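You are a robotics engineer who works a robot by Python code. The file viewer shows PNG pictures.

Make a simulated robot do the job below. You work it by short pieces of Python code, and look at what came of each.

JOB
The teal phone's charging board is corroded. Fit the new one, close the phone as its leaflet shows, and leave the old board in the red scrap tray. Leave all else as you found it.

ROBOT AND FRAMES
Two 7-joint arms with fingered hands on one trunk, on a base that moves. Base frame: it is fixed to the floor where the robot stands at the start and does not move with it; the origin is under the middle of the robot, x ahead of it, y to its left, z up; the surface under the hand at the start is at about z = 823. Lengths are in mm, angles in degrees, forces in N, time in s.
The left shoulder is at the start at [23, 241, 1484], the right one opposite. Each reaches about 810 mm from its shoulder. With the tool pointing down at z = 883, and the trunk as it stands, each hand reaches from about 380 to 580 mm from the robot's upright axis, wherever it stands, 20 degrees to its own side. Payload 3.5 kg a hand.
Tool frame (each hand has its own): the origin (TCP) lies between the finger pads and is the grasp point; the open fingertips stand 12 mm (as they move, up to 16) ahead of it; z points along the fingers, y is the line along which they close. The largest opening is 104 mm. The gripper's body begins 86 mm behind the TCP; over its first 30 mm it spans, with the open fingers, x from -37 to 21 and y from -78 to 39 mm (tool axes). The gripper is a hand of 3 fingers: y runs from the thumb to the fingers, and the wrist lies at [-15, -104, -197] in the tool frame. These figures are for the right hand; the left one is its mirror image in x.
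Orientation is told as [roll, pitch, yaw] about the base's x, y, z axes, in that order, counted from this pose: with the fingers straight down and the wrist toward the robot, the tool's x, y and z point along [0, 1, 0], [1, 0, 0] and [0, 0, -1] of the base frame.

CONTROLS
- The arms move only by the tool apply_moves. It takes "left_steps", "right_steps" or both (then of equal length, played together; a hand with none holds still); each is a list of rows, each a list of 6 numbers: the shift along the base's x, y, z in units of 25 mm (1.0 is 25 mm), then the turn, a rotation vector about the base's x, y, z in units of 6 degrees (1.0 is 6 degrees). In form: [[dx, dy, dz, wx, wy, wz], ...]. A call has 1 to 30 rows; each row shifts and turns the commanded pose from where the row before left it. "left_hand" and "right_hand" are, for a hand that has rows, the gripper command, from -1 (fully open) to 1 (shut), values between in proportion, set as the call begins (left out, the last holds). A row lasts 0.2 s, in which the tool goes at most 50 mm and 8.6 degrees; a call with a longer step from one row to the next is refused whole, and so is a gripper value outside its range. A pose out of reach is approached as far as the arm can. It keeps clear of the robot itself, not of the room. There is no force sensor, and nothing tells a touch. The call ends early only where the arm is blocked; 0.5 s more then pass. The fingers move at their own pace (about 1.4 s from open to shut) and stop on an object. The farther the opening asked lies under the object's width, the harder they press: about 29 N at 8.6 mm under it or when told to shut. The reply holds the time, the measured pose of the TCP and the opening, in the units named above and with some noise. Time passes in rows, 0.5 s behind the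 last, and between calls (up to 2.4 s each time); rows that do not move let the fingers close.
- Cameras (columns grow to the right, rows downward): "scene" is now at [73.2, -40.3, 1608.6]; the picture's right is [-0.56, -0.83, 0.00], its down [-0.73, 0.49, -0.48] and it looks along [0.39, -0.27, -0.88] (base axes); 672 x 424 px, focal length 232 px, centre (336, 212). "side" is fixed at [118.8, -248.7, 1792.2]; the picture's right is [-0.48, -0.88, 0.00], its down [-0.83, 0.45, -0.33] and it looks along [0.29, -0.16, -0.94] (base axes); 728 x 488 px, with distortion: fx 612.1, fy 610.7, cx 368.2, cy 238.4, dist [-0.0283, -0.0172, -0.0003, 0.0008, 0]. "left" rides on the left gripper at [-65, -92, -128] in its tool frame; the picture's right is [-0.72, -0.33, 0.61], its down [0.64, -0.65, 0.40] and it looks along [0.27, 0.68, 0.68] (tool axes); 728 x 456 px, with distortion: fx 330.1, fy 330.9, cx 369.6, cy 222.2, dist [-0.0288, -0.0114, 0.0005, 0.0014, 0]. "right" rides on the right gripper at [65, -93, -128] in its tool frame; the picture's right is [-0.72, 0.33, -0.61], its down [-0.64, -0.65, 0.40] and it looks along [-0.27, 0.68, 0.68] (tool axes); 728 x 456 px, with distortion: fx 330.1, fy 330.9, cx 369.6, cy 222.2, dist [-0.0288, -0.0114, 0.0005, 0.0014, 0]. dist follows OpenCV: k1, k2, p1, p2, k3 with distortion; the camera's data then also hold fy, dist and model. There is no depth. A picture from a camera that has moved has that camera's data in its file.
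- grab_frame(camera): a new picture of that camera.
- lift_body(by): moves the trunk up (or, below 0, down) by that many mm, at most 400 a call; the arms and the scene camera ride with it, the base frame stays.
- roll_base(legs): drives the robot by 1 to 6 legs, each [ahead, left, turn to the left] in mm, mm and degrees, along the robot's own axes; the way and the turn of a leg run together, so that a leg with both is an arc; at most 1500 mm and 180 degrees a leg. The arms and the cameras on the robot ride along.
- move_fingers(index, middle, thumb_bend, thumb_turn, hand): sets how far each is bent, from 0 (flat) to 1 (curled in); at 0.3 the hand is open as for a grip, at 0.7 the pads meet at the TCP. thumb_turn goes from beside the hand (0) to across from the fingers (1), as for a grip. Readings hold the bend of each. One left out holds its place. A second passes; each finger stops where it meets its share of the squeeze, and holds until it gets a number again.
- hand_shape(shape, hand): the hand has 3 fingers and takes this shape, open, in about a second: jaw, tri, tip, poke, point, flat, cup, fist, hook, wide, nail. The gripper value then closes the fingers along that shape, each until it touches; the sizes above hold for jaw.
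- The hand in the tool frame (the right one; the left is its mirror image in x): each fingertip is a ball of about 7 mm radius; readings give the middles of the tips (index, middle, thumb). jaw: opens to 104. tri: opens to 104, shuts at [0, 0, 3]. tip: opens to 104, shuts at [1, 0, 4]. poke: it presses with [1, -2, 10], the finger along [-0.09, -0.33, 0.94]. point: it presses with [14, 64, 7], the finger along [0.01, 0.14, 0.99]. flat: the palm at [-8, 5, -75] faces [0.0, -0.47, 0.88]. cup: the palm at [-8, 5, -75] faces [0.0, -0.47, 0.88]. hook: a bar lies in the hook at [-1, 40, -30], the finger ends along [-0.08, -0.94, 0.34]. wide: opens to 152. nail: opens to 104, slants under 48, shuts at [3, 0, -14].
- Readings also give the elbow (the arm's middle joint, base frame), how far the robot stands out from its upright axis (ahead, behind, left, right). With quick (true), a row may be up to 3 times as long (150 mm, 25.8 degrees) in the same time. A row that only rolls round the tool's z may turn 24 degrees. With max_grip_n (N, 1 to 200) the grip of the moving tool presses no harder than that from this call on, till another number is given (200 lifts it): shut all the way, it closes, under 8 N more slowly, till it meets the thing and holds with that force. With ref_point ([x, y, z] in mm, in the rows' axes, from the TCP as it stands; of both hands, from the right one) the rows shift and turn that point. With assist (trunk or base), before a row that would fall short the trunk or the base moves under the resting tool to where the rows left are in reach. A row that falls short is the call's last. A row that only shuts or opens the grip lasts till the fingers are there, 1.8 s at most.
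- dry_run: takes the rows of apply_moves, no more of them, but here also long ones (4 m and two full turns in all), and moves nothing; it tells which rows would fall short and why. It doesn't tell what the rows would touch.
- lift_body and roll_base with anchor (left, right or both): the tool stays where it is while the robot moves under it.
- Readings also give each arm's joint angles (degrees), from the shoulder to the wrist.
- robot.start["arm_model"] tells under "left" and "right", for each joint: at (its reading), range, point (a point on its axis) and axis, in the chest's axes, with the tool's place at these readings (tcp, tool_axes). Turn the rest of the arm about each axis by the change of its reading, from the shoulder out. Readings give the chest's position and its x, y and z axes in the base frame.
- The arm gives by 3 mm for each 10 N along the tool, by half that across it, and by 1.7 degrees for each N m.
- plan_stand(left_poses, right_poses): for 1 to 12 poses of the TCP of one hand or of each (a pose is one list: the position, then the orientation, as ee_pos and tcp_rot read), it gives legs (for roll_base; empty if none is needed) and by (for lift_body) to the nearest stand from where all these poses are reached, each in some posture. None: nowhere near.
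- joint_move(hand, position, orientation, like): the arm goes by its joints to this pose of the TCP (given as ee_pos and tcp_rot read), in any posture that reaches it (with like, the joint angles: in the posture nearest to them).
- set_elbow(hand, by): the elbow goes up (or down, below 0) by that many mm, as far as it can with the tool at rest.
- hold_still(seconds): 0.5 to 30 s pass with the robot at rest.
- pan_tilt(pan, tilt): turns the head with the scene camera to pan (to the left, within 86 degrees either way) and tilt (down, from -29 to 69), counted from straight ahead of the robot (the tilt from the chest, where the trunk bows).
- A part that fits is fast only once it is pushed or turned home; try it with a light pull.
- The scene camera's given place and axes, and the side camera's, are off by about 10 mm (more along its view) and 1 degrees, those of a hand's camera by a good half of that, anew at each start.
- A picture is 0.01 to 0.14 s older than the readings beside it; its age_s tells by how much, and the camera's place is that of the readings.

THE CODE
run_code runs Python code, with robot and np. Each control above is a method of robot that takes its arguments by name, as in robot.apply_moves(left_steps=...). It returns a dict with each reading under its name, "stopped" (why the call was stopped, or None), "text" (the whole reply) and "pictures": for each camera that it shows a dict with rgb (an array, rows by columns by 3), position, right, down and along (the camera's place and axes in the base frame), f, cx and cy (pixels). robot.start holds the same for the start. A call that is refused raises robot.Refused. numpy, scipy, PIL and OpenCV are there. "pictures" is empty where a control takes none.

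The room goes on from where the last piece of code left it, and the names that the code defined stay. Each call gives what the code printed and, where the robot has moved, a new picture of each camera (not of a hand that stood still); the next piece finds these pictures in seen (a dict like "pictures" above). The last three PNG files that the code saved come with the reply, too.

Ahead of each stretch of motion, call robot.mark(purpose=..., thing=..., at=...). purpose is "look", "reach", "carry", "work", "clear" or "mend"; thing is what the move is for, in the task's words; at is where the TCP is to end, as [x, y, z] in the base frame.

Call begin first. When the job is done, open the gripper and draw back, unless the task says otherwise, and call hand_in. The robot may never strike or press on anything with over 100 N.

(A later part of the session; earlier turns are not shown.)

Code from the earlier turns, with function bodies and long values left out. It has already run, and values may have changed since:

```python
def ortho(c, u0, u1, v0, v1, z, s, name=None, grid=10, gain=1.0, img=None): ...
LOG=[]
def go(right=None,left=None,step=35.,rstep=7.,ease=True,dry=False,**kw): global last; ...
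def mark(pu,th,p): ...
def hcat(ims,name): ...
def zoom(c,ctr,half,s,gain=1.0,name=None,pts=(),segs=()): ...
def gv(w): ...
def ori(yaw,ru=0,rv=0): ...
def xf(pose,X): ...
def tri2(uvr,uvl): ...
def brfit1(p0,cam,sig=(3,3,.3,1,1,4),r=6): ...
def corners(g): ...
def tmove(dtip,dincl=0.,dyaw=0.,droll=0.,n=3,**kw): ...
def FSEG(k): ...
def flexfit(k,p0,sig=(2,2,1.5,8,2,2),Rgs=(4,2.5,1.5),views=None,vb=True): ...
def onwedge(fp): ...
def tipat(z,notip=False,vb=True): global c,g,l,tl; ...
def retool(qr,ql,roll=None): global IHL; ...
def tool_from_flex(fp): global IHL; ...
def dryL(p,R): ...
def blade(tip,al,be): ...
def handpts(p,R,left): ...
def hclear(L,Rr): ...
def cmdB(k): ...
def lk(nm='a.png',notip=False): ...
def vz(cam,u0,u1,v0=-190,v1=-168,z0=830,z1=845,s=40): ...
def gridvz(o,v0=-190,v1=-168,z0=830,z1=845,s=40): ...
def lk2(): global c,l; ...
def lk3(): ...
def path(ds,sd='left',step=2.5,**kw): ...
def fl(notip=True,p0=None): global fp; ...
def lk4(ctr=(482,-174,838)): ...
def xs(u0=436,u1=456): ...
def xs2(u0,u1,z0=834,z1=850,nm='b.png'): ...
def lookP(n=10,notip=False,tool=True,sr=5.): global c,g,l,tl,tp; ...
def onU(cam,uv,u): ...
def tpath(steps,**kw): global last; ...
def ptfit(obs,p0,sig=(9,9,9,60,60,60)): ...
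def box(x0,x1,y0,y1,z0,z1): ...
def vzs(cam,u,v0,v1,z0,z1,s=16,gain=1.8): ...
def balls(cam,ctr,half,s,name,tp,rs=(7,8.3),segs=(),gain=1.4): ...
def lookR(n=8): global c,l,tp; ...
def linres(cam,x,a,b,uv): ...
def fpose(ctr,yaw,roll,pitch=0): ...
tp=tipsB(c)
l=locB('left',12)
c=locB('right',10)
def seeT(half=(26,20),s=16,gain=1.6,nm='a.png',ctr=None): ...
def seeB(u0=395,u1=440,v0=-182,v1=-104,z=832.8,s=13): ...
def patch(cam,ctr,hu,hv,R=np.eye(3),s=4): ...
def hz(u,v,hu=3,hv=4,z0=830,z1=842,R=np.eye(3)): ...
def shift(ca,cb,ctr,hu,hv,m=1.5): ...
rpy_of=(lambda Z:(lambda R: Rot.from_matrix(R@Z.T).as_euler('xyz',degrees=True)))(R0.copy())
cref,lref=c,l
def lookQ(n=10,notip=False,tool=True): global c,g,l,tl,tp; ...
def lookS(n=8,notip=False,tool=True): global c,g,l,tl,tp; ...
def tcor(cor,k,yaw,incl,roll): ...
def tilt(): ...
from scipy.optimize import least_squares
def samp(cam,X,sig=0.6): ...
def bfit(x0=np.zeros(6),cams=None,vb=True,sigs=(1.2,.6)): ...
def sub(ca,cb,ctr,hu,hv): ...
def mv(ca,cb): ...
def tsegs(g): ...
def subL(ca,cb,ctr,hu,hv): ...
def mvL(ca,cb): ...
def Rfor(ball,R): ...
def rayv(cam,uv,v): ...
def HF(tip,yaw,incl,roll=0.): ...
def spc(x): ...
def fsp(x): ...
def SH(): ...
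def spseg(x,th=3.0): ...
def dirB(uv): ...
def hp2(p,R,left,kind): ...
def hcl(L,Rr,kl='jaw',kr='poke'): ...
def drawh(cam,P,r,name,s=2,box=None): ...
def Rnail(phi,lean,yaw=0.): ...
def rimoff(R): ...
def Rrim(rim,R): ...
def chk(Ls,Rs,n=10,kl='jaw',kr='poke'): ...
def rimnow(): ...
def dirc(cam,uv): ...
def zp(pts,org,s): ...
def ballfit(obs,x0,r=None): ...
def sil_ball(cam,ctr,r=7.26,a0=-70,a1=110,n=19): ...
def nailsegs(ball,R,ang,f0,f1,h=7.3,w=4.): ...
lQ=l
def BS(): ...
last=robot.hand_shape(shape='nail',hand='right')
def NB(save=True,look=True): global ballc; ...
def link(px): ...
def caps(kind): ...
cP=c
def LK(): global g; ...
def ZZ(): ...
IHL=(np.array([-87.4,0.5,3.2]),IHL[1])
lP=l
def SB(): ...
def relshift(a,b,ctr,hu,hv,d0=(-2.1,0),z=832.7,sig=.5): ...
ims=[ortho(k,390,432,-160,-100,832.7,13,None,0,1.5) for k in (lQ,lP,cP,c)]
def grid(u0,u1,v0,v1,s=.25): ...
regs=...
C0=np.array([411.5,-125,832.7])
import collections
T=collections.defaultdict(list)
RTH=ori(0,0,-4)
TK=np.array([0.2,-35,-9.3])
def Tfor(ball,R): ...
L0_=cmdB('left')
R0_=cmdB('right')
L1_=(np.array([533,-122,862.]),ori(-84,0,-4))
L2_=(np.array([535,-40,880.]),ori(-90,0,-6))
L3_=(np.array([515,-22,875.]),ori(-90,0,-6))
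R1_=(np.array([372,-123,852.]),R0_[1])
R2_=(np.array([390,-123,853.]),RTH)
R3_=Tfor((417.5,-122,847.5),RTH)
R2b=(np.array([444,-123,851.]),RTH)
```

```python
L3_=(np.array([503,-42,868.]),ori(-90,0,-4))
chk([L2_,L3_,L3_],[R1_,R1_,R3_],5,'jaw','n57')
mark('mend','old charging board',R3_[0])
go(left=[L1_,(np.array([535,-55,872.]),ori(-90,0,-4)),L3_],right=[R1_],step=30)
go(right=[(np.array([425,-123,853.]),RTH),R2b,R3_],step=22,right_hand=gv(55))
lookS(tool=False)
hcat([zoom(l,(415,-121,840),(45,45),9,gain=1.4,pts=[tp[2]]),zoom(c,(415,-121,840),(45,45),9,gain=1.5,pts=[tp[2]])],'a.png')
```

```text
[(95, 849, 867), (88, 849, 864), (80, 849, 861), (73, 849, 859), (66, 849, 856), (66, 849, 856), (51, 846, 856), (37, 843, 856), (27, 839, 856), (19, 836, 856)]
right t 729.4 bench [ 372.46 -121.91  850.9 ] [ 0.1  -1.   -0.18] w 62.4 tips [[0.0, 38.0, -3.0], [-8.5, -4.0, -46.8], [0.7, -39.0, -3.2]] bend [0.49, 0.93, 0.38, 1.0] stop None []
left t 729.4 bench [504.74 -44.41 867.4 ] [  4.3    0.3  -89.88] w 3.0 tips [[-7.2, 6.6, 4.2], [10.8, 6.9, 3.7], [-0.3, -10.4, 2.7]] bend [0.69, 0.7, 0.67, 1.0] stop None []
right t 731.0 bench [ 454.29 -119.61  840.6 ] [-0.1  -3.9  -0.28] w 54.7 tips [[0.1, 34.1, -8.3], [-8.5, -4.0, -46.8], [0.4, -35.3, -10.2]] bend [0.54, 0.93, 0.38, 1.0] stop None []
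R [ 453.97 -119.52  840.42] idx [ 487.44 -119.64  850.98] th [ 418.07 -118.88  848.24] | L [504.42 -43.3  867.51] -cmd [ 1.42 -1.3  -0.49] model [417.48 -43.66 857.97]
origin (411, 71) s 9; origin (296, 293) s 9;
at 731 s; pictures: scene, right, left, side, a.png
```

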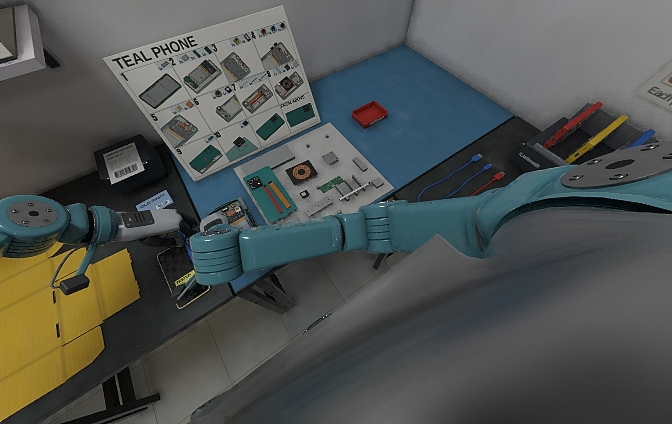

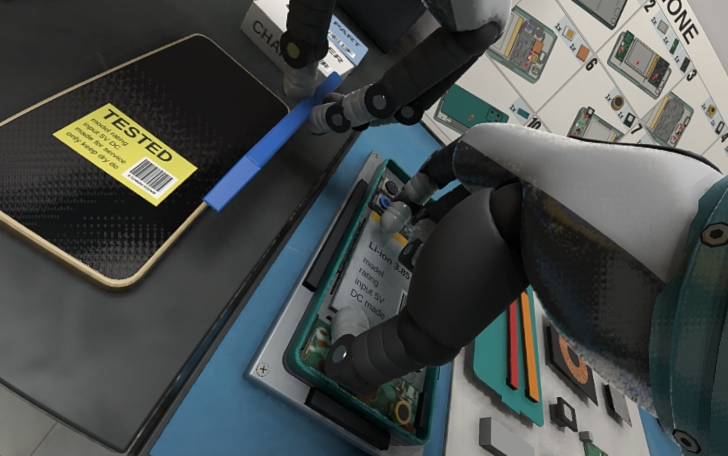

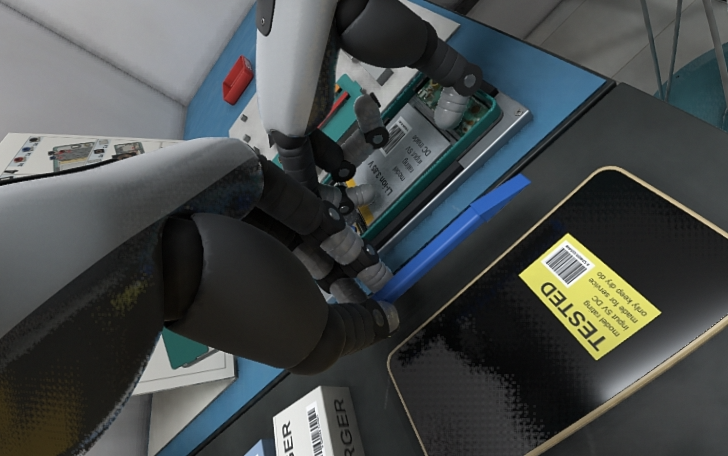

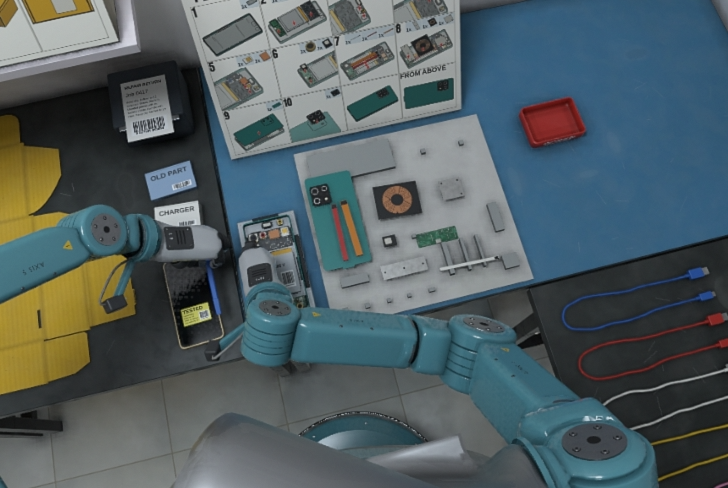

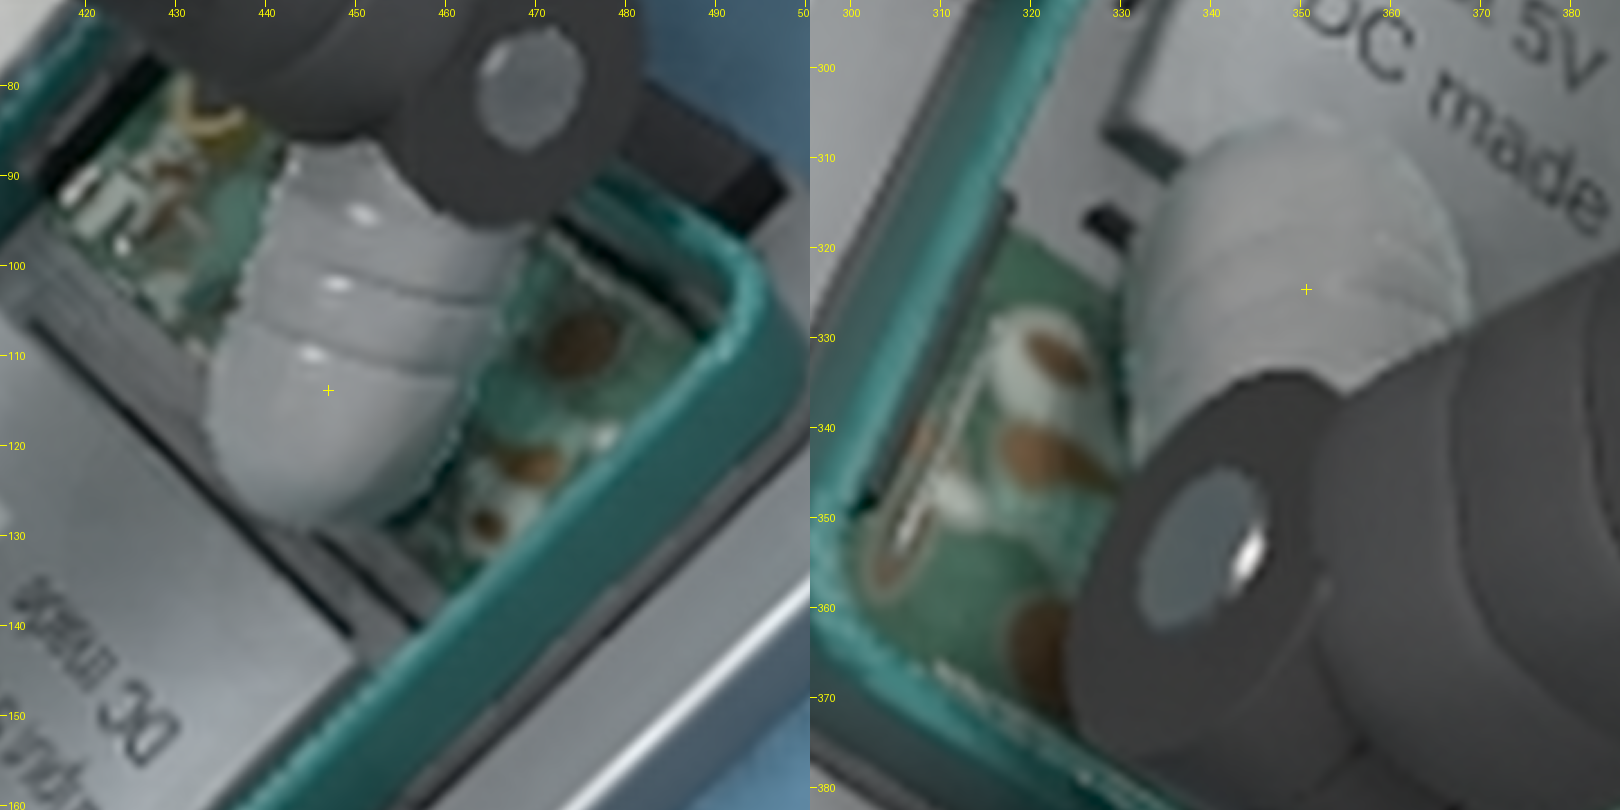

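```python
print(tri2((339,353.5),(469.7,80.5)))
def NT(save=True,look=True,r=8.1):
    global ballt
    if look: lookS(tool=False)
    b0=c['tcp']+c['Rt']@TK; ctr=tp[2].copy()
    for it in range(4):
        pl=sil_ball(l,ctr,r=r,a0=30,a1=185,n=16); pr=sil_ball(c,ctr,r=r,a0=170,a1=350,n=16)
        rays=[dirc(l,p) for p in pl]+[dirc(c,p) for p in pr]
        f=lambda x:np.r_[[np.linalg.norm(np.cross(x-C,d))-r for C,d in rays],0.05*(x-tp[2])]
        s=least_squares(f,ctr,loss='soft_l1',f_scale=.15); ctr=ballt=s.x
    print('thumb',ballt.round(2),'defl',(ballt-b0).round(2),'med',np.median(abs(s.fun)).round(2),'R-cmd',(c['tcp']-cmdB('right')[0]).round(2))
    if save: hcat([zoom(l,(415,-121,838),(36,36),11,gain=1.4,pts=[ballt]),zoom(c,(415,-121,838),(40,40),10,gain=1.5,pts=[ballt])],'a.png')
    return s
for r in (7.8,8.1,8.4): s=NT(False,False,r); print(s.fun.round(1))
lT,cT=l,c
def CR():
    # creep of the board (u,v) relative to the phone, from the right and left cameras
    o=[]
    for nm,a,b,ctr,hu,hv in(('Rboard',cT,c,(409,-112.3),5,2.2),('Rphone',cT,c,(428,-111),4,3),('Lboard',lT,l,(403,-123),3,4),('Lright',lT,l,(417,-165),4,7),('Lphone',lT,l,(440,-122),6,6)):
        o.append((nm,relshift(a,b,ctr,hu,hv,(0.01,0.01))[0].tolist()))
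    print(o)
```

```text
(array([ 398.53, -112.87,  858.41]), [0.09, 0.09])
thumb [ 420.73 -120.14  845.03] defl [ 2.3  -1.06 -2.34] med 0.24 R-cmd [ 0.91  2.68 -0.24]
[-0.  -0.5 -0.9 -1.9 -0.7 -1.8  2.   1.2  0.4  0.  -0.1  0.   0.5  1.2  1.3 -0.7  1.2  1.4  0.9 -1.5  0.2  0.2  0.1 -0.1 -0.2 -0.  -1.5  0.  -0.1 -0.2 -0.1
  0.   0.1 -0.1 -0.2]
thumb [ 420.41 -120.16  844.87] defl [ 1.98 -1.09 -2.49] med 0.18 R-cmd [ 0.91  2.68 -0.24]
[-0.5 -0.9 -1.2 -0.7 -0.7 -1.5  2.2  1.2  0.5  0.1 -0.1 -0.   0.4  1.1  1.2 -0.7  0.7  1.   0.6  0.   0.1  0.1  0.  -0.2 -0.1  0.1 -1.5  0.1 -0.1 -0.2 -0.1
 -0.   0.1 -0.1 -0.2]
thumb [ 420.24 -120.43  844.5 ] defl [ 1.81 -1.35 -2.87] med 0.21 R-cmd [ 0.91  2.68 -0.24]
[-0.7 -1.1 -1.4 -0.1 -0.  -1.7  1.1  1.   0.3 -0.1 -0.2 -0.   0.4  1.3  1.5 -0.6  0.3  0.7  0.3 -0.2 -0.2  0.2  0.1 -0.1 -0.   0.2 -1.4  0.2 -0.1 -0.2 -0.2
 -0.1  0.1 -0.1 -0.2]
at 731 s; pictures: none, as the robot has not moved
```

```python
path([(-4.3,-2.6,-3.8),(0,0,-4.2)],sd='right',step=3,max_grip_n=30)
def NT(save=True):
    lookS(tool=False)
    print('thumb(read)',tp[2].round(1),'tool',last['right_fingertips'][2],'R-cmd',(c['tcp']-cmdB('right')[0]).round(2))
    if save: hcat([zoom(l,(415,-121,838),(36,36),11,gain=1.4,pts=[tp[2]]),zoom(c,(415,-121,838),(40,40),10,gain=1.5,pts=[tp[2]])],'a.png')
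NT(); CR()
```

```text
right t 732.2 bench [ 451.28 -123.09  831.9 ] [-0.   -3.9  -0.28] w 54.6 tips [[-0.4, 35.5, -8.4], [-8.5, -4.0, -46.8], [0.4, -35.3, -10.2]] bend [0.54, 0.93, 0.38, 1.0] stop None []
R [ 450.22 -123.15  833.49] idx [ 485.07 -123.74  844.28] th [ 414.32 -122.56  841.28] | L [504.53 -42.92 867.65] -cmd [ 1.53 -0.92 -0.35] model [417.59 -43.32 858.13]
thumb(read) [ 414.3 -122.6  841.3] tool [0.4, -35.3, -10.2] R-cmd [1.46 1.65 0.83]
origin (422, 82) s 11; origin (304, 283) s 10; [('Rboard', [-0.03, -0.09]), ('Rphone', [-0.04, -0.09]), ('Lboard', [-0.26, 0.73]), ('Lright', [0.18, -0.12]), ('Lphone', [0.16, -0.08])]
at 732 s; pictures: scene, right, side, a.png
```

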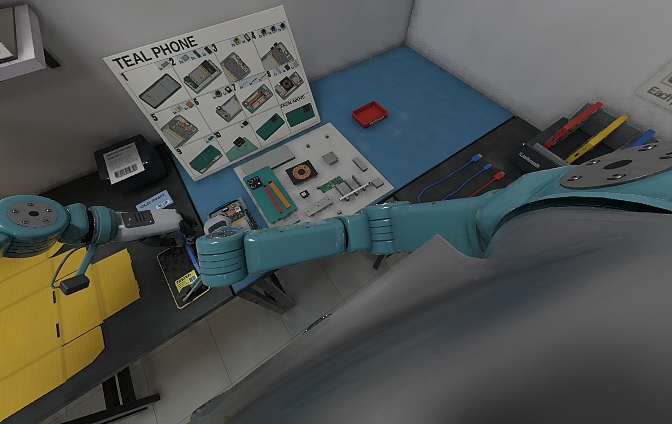

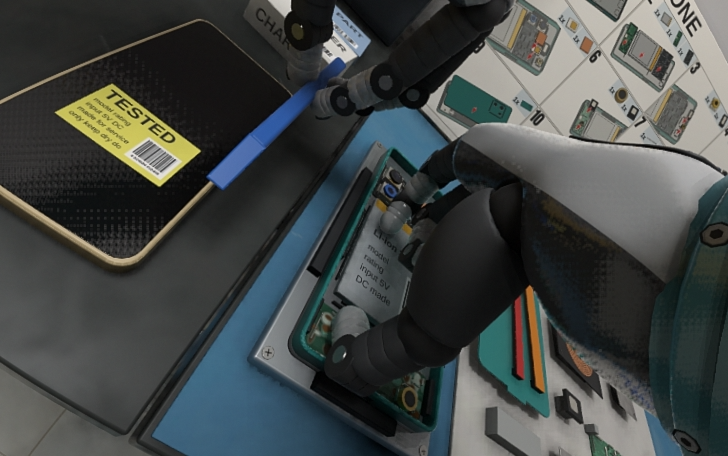

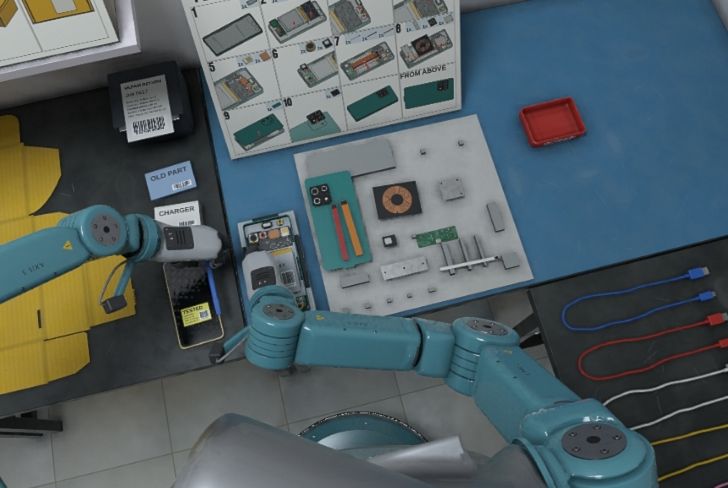

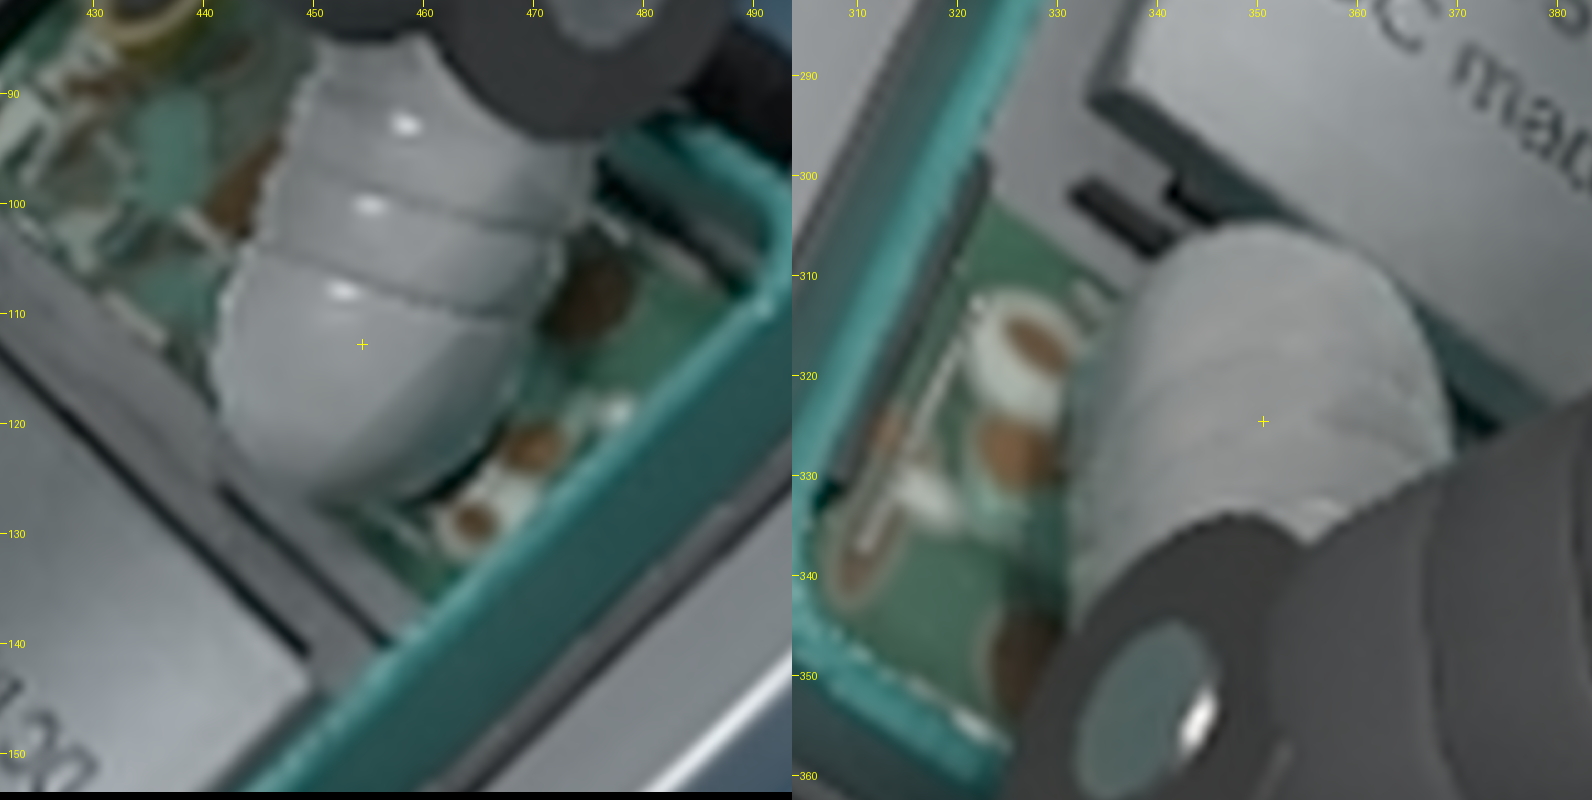

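```python
lT,cT=l,c
path([(5,0,-0.7)],sd='right',step=2)
NT(); CR()
```

```text
right t 733.1 bench [ 453.18 -121.66  833.4 ] [ 0.2  -3.6  -0.18] w 54.5 tips [[-0.4, 35.5, -8.4], [-8.5, -4.0, -46.8], [-0.8, -35.4, -9.5]] bend [0.54, 0.93, 0.38, 1.0] stop None []
R [ 453.03 -122.23  834.19] idx [ 487.93 -122.82  844.79] th [ 417.1  -122.87  841.46] | L [503.89 -43.4  867.41] -cmd [ 0.89 -1.4  -0.59] model [416.96 -43.75 857.8 ]
thumb(read) [ 417.1 -122.9  841.5] tool [-0.8, -35.4, -9.5] R-cmd [-0.74  2.57  2.22]
origin (421, 83) s 11; origin (302, 290) s 10; [('Rboard', [0.71, 0.23]), ('Rphone', [0.14, 0.27]), ('Lboard', [0.83, -0.49]), ('Lright', [0.6, 0.21]), ('Lphone', [-0.06, 0.18])]
at 733 s; pictures: scene, right, side, a.png
```

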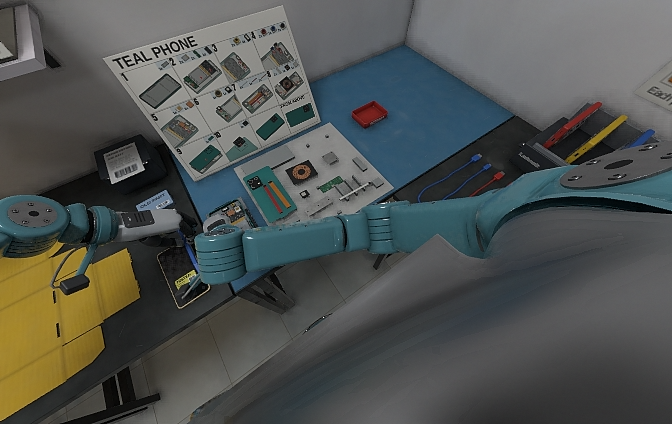

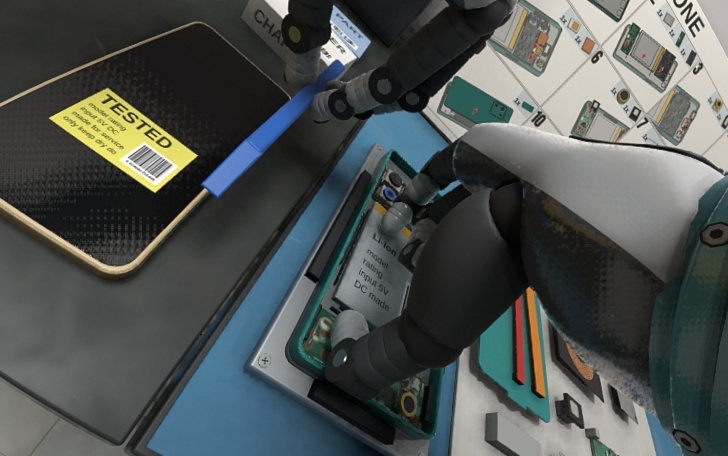

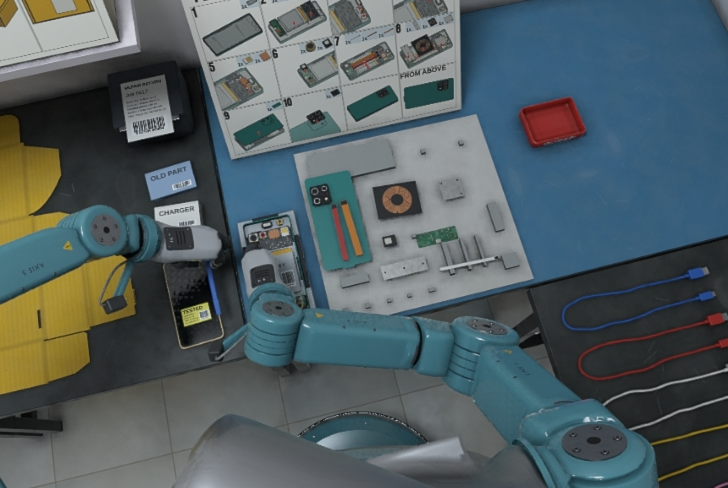

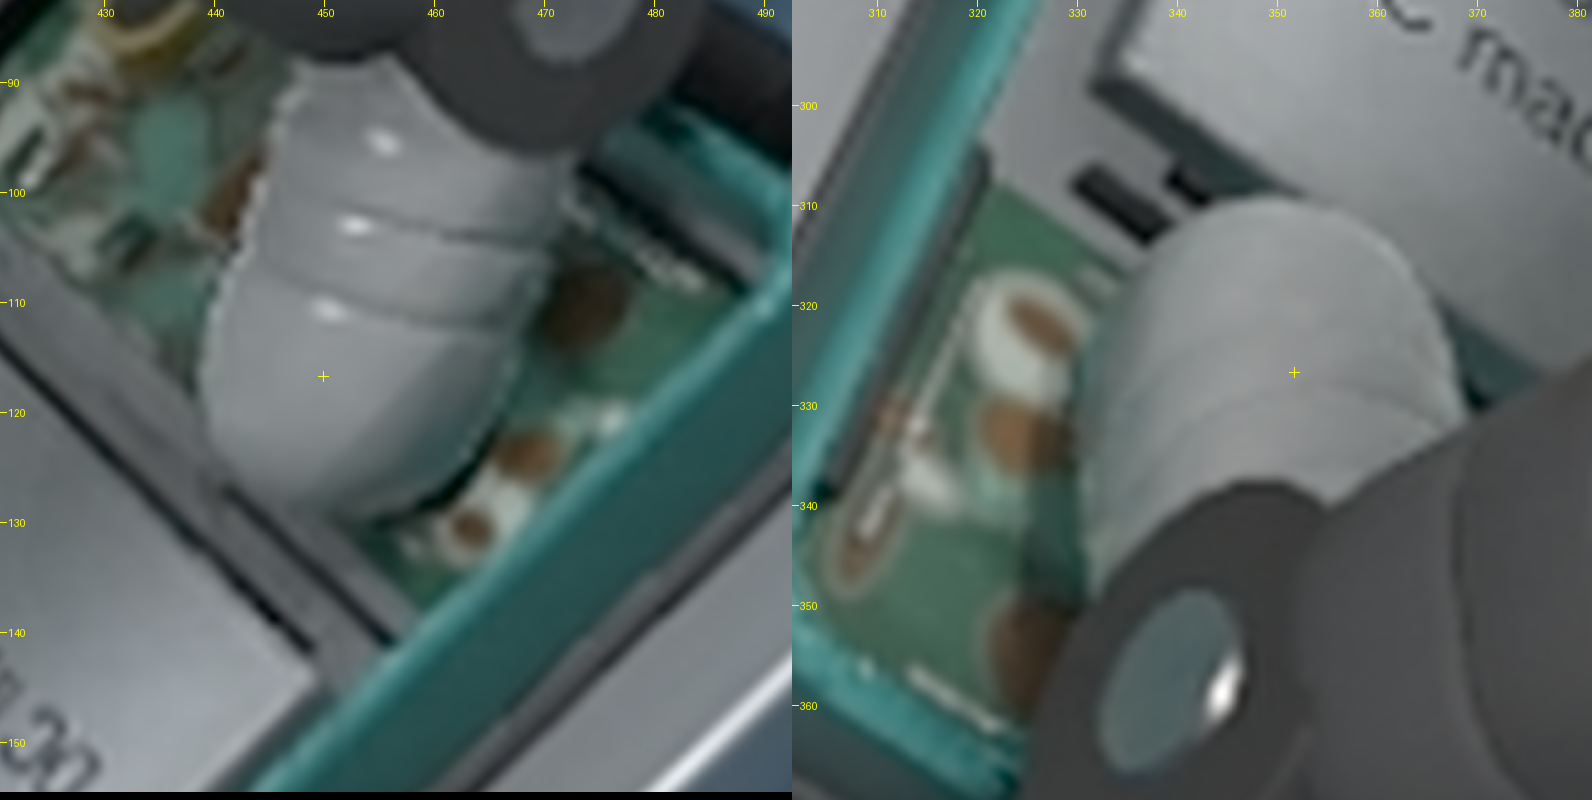

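```python
path([(0.4,0,0.8),(0.3,0,0.7),(0,0,0.01),(0,0,0.01)],sd='right',step=2)
NT(); CR()
```

```text
right t 733.6 bench [ 453.78 -122.74  833.5 ] [ 0.1  -3.6  -0.18] w 55.3 tips [[-0.4, 35.5, -8.4], [-8.5, -4.0, -46.8], [0.2, -36.8, -8.6]] bend [0.54, 0.93, 0.38, 1.0] stop None []
R [ 454.17 -122.55  834.55] idx [ 489.06 -123.16  845.17] th [ 416.9  -122.18  840.82] | L [504.11 -43.26 867.34] -cmd [ 1.11 -1.26 -0.66] model [417.17 -43.61 857.78]
thumb(read) [ 416.9 -122.2  840.8] tool [0.2, -36.8, -8.6] R-cmd [-0.3   2.25  1.07]
origin (421, 82) s 11; origin (301, 293) s 10; [('Rboard', [2.2, -0.04]), ('Rphone', [0.17, -0.07]), ('Lboard', [2.43, -0.85]), ('Lright', [2.18, 0.38]), ('Lphone', [-0.05, 0.04])]
at 734 s; pictures: scene, side, a.png
```

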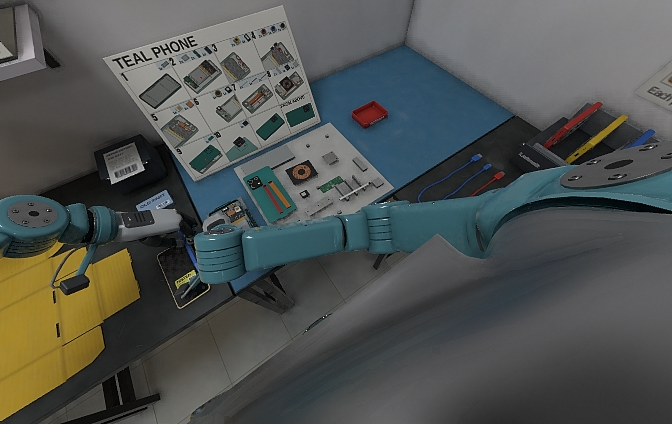

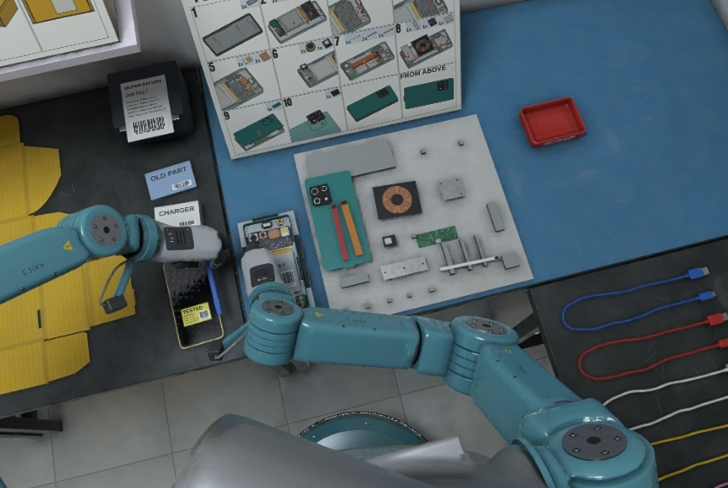

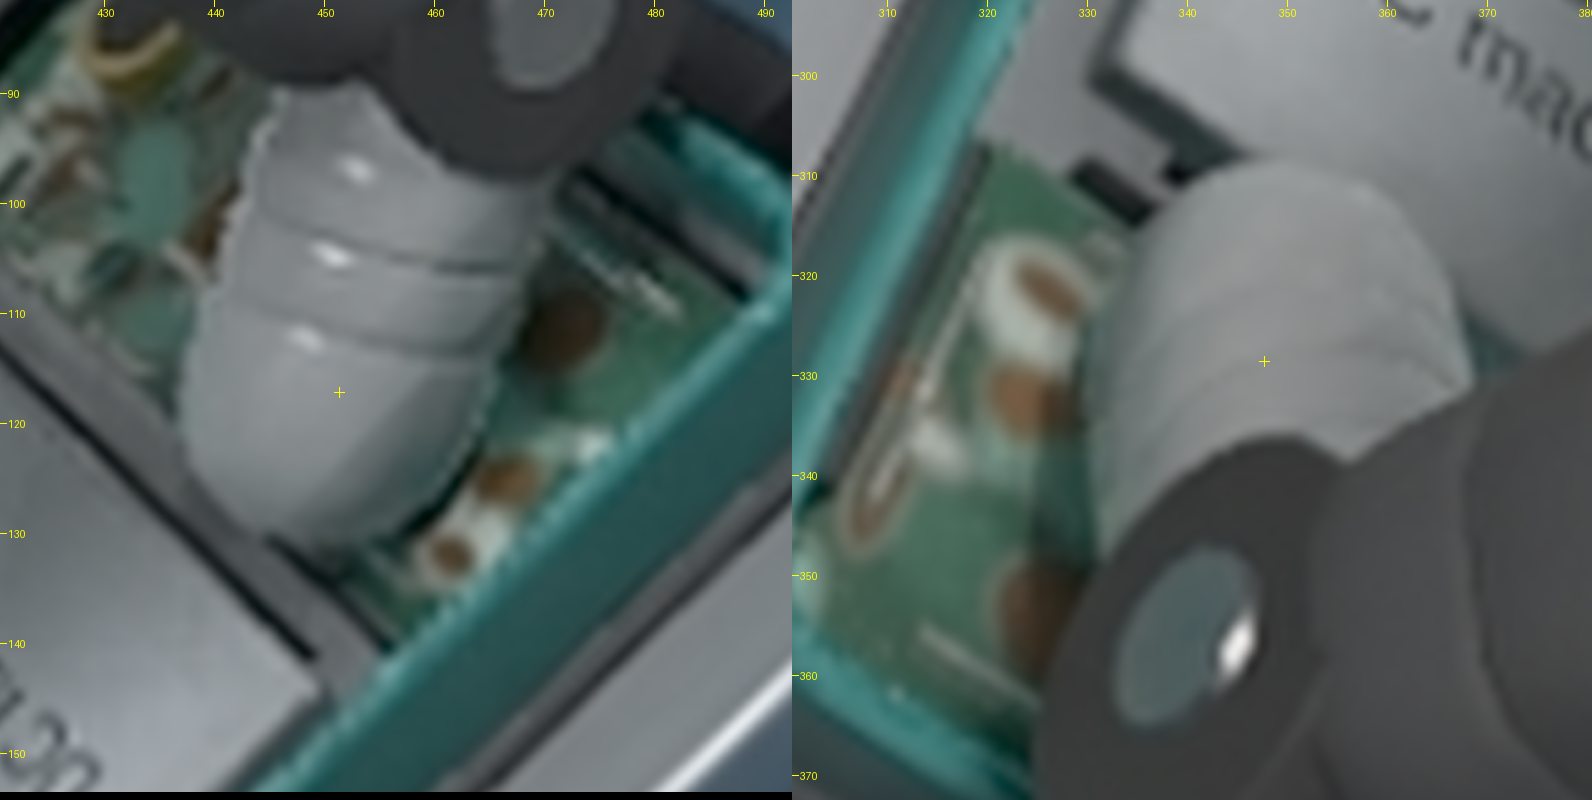

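```python
print('phone lQ->lP',relshift(lQ,lP,(425.5,-114),3,2.5,(0.01,0.01),z=833.3),relshift(lQ,lP,(430,-113),3,2.5,(0.01,0.01),z=835))
print('phone lref->lQ',relshift(lref,lQ,(425.5,-114),3,2.5,(0.01,0.01),z=833.3))
print('board lref->lQ',relshift(lref,lQ,(422,-111),2.2,1.5,(0.01,0.01)),relshift(lref,lQ,(400.5,-111),2.2,1.5,(0.01,0.01)))
print('board cT->c',relshift(cT,c,(415,-112),3.5,2.2,(2,0)),relshift(cT,c,(406,-111.5),3.5,2.2,(2,0)),'rib',relshift(cT,c,(425,-113.5),1.6,2,(0.01,0),z=833.3))
print('board lT->l',relshift(lT,l,(415.5,-116.5),2,2,(2,0)),relshift(lT,l,(417,-165),4,7,(2,0)),'rib',relshift(lT,l,(426,-118.5),2.2,2,(0.01,0),z=833.3))
hcat([ortho(k,392,432,-150,-100,832.7,14,None,0,1.5) for k in (cT,c)],'a.png')
hcat([ortho(k,392,432,-185,-100,832.7,9,None,0,1.5) for k in (lT,l)],'b.png')
```

```text
phone lQ->lP (array([ 0.27, -0.78]), np.float32(0.59)) (array([ 0.28, -0.39]), np.float32(0.26))
phone lref->lQ (array([-0.26,  0.38]), np.float32(0.38))
board lref->lQ (array([0.28, 1.13]), np.float32(0.43)) (array([0.28, 0.28]), np.float32(0.33))
board cT->c (array([2.21, 0.04]), np.float32(0.14)) (array([ 2.23, -0.11]), np.float32(0.25)) rib (array([ 0.21, -0.07]), np.float32(0.08))
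board lT->l (array([ 2.1 , -0.08]), np.float32(0.14)) (array([2.18, 0.38]), np.float32(0.35)) rib (array([-0.05,  0.54]), np.float32(0.62))
at 734 s; pictures: a.png, b.png
```

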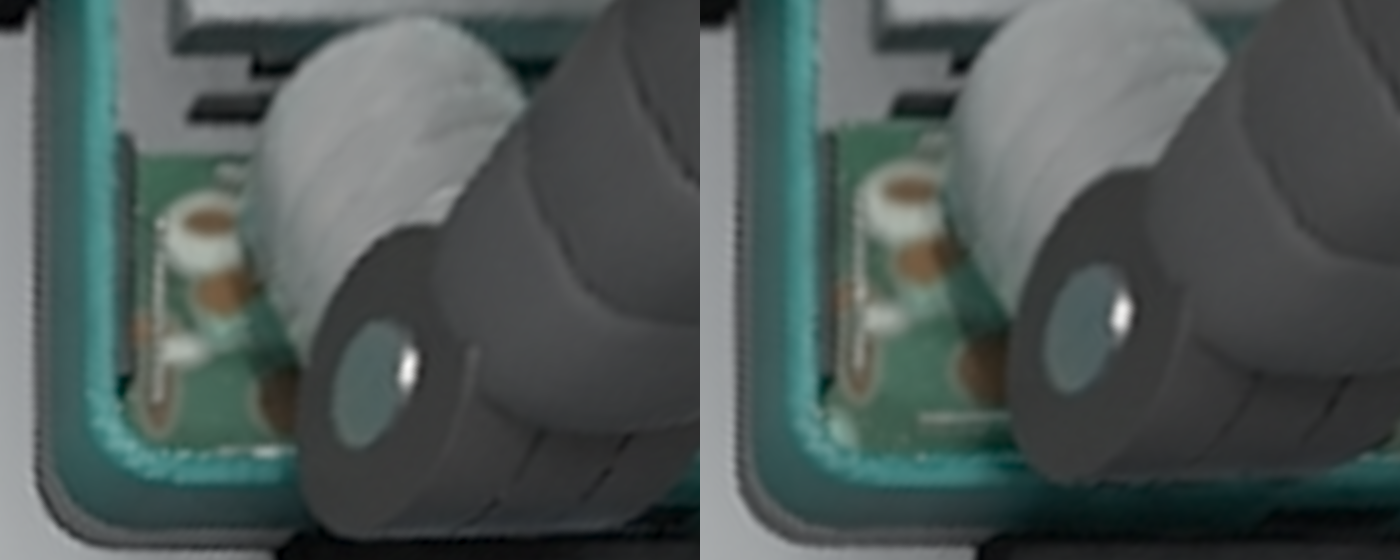

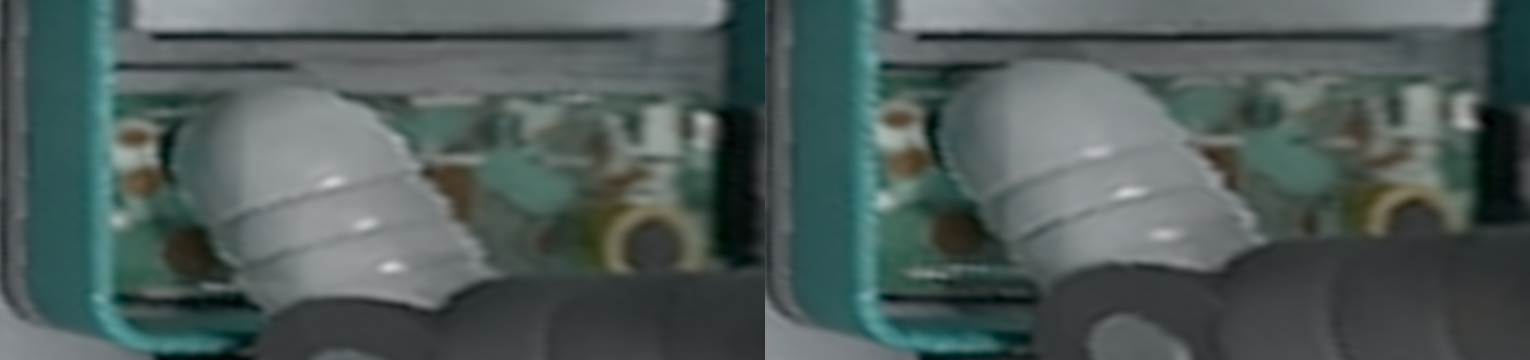

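```python
lT,cT=l,c
path([(1.0,0,2.4)],sd='right',step=1.3)
NT(); CR()
```

```text
right t 734.4 bench [ 454.8  -121.54  835.3 ] [ 0.   -3.7  -0.38] w 55.2 tips [[-0.4, 35.5, -8.4], [-8.5, -4.0, -46.8], [0.2, -36.8, -8.6]] bend [0.54, 0.93, 0.38, 1.0] stop None []
R [ 455.31 -123.13  835.14] idx [ 490.19 -123.74  845.8 ] th [ 418.03 -122.7   841.35] | L [504.32 -43.12 867.6 ] -cmd [ 1.32 -1.12 -0.4 ] model [417.38 -43.49 858.06]
thumb(read) [ 418.  -122.7  841.4] tool [0.2, -36.8, -8.6] R-cmd [-0.15  1.67 -0.75]
origin (421, 82) s 11; origin (298, 294) s 10; [('Rboard', [0.77, 0.06]), ('Rphone', [0.47, 0.05]), ('Lboard', [0.6, -0.72]), ('Lright', [0.52, -0.12]), ('Lphone', [0.61, -0.04])]
at 734 s; pictures: scene, side, a.png
```

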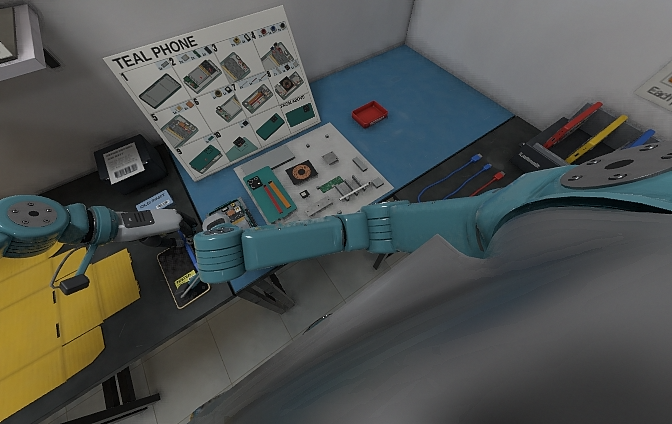

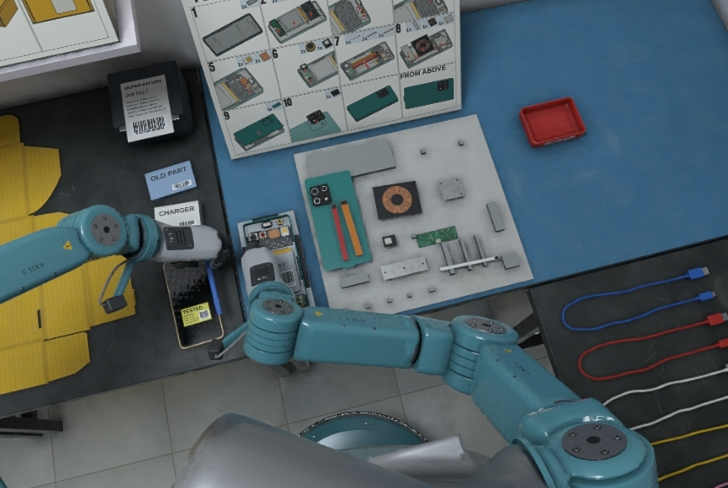

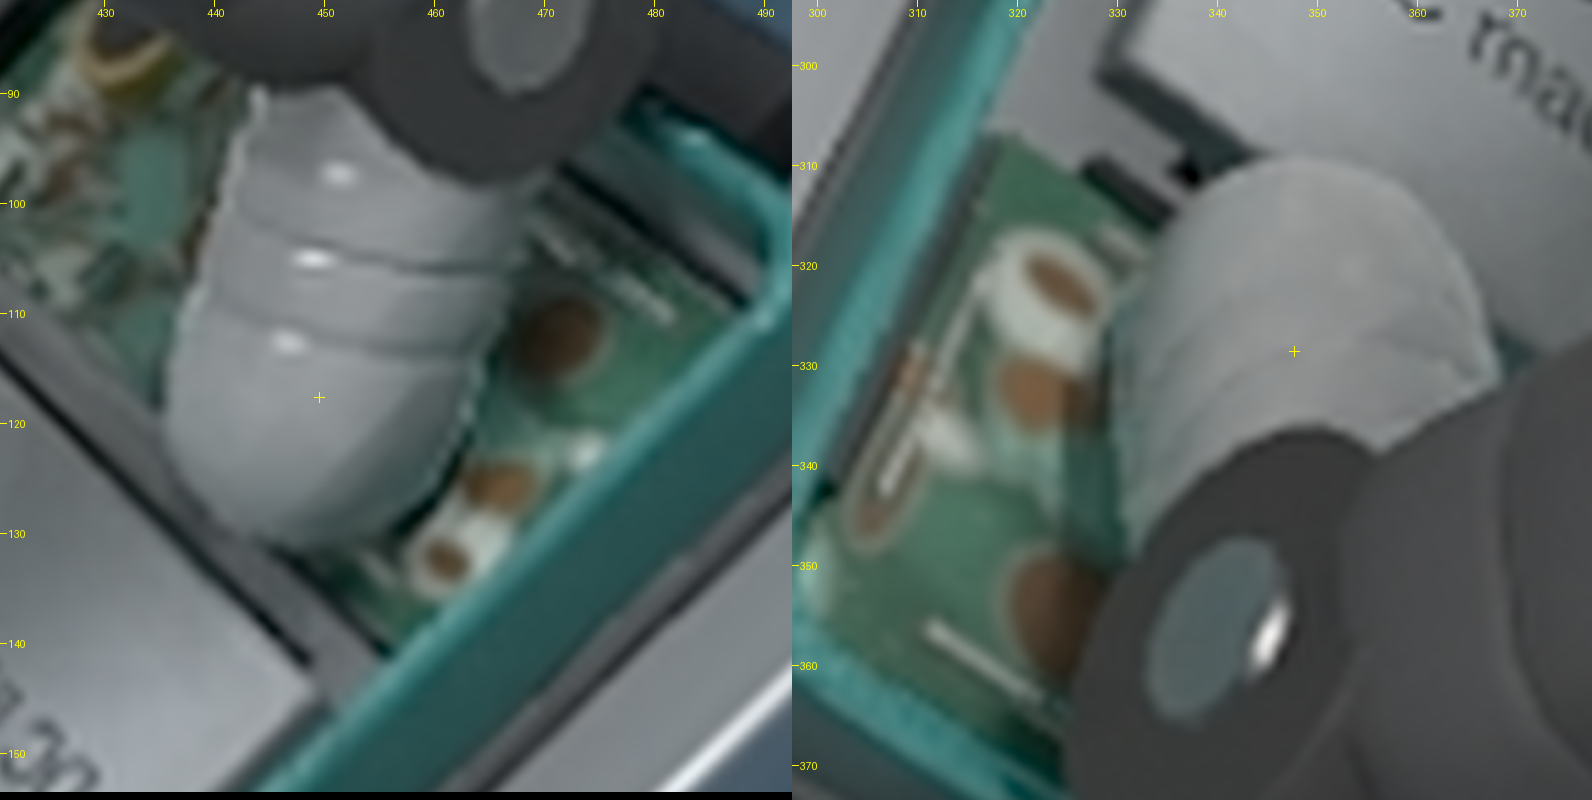

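```python
lT,cT=l,c
path([(2.0,0,0.2),(0.8,0,1.5)],sd='right',step=1.3)
NT(); CR()
```

```text
right t 735.1 bench [ 455.05 -121.68  835.2 ] [ 0.1  -3.6  -0.08] w 55.2 tips [[-0.4, 35.5, -8.4], [-8.5, -4.0, -46.8], [0.2, -36.8, -8.6]] bend [0.54, 0.93, 0.38, 1.0] stop None []
R [ 455.53 -123.29  834.95] idx [ 490.44 -123.86  845.53] th [ 418.27 -122.9   841.25] | L [504.05 -43.08 867.78] -cmd [ 1.05 -1.08 -0.22] model [417.12 -43.46 858.2 ]
thumb(read) [ 418.3 -122.9  841.2] tool [0.2, -36.8, -8.6] R-cmd [-2.73  1.51 -2.64]
origin (421, 83) s 11; origin (298, 295) s 10; [('Rboard', [-0.02, -0.01]), ('Rphone', [-0.08, -0.01]), ('Lboard', [0.03, 0.1]), ('Lright', [0.0, -0.17]), ('Lphone', [-0.03, -0.01])]
at 735 s; pictures: scene, side, a.png
```

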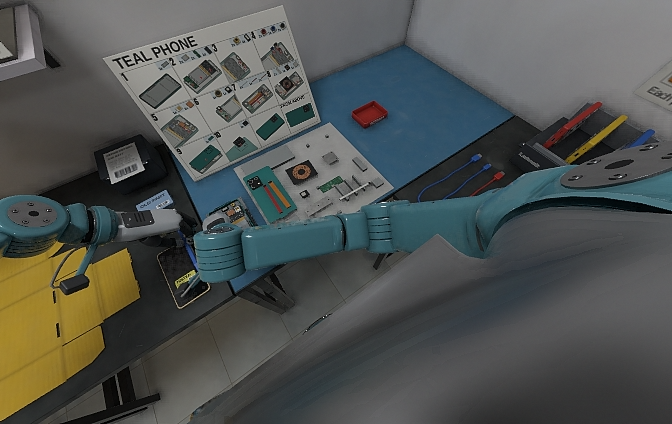

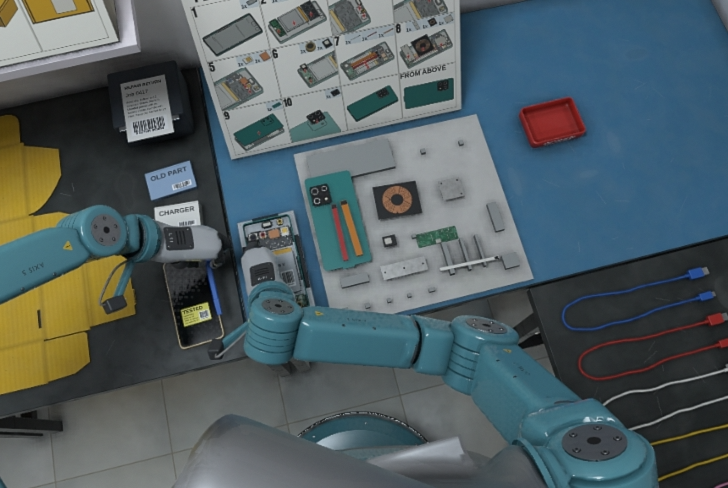

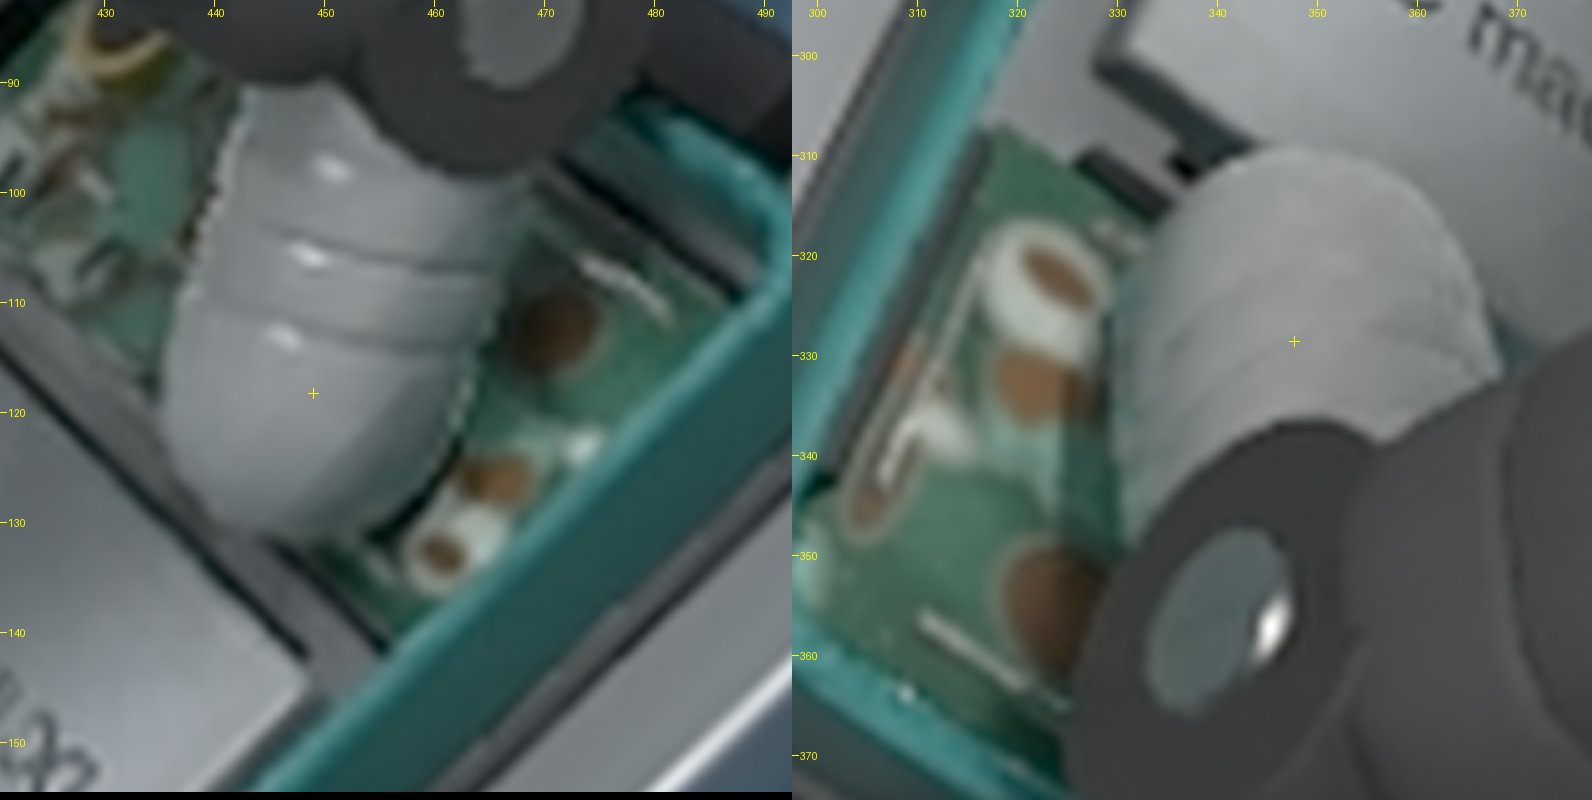

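```python
path([(0.4,0,2.0)],sd='right',step=1.3)
NT(); CR()
```

```text
right t 736.0 bench [ 455.84 -122.71  835.6 ] [-0.   -3.6  -0.08] w 55.2 tips [[-0.4, 35.5, -8.4], [-8.5, -4.0, -46.8], [-0.3, -36.9, -9.8]] bend [0.54, 0.93, 0.38, 1.0] stop None []
R [ 455.73 -123.26  836.49] idx [ 490.62 -123.76  847.16] th [ 418.28 -123.44  843.9 ] | L [504.32 -43.7  867.13] -cmd [ 1.32 -1.7  -0.87] model [417.36 -43.91 857.85]
thumb(read) [ 418.3 -123.4  843.9] tool [-0.3, -36.9, -9.8] R-cmd [-2.93  1.54 -3.09]
origin (421, 83) s 11; origin (296, 296) s 10; [('Rboard', [0.73, -0.4]), ('Rphone', [0.76, -0.27]), ('Lboard', [0.11, -1.11]), ('Lright', [-0.03, -1.56]), ('Lphone', [0.25, -0.89])]
at 736 s; pictures: scene, side, a.png
```

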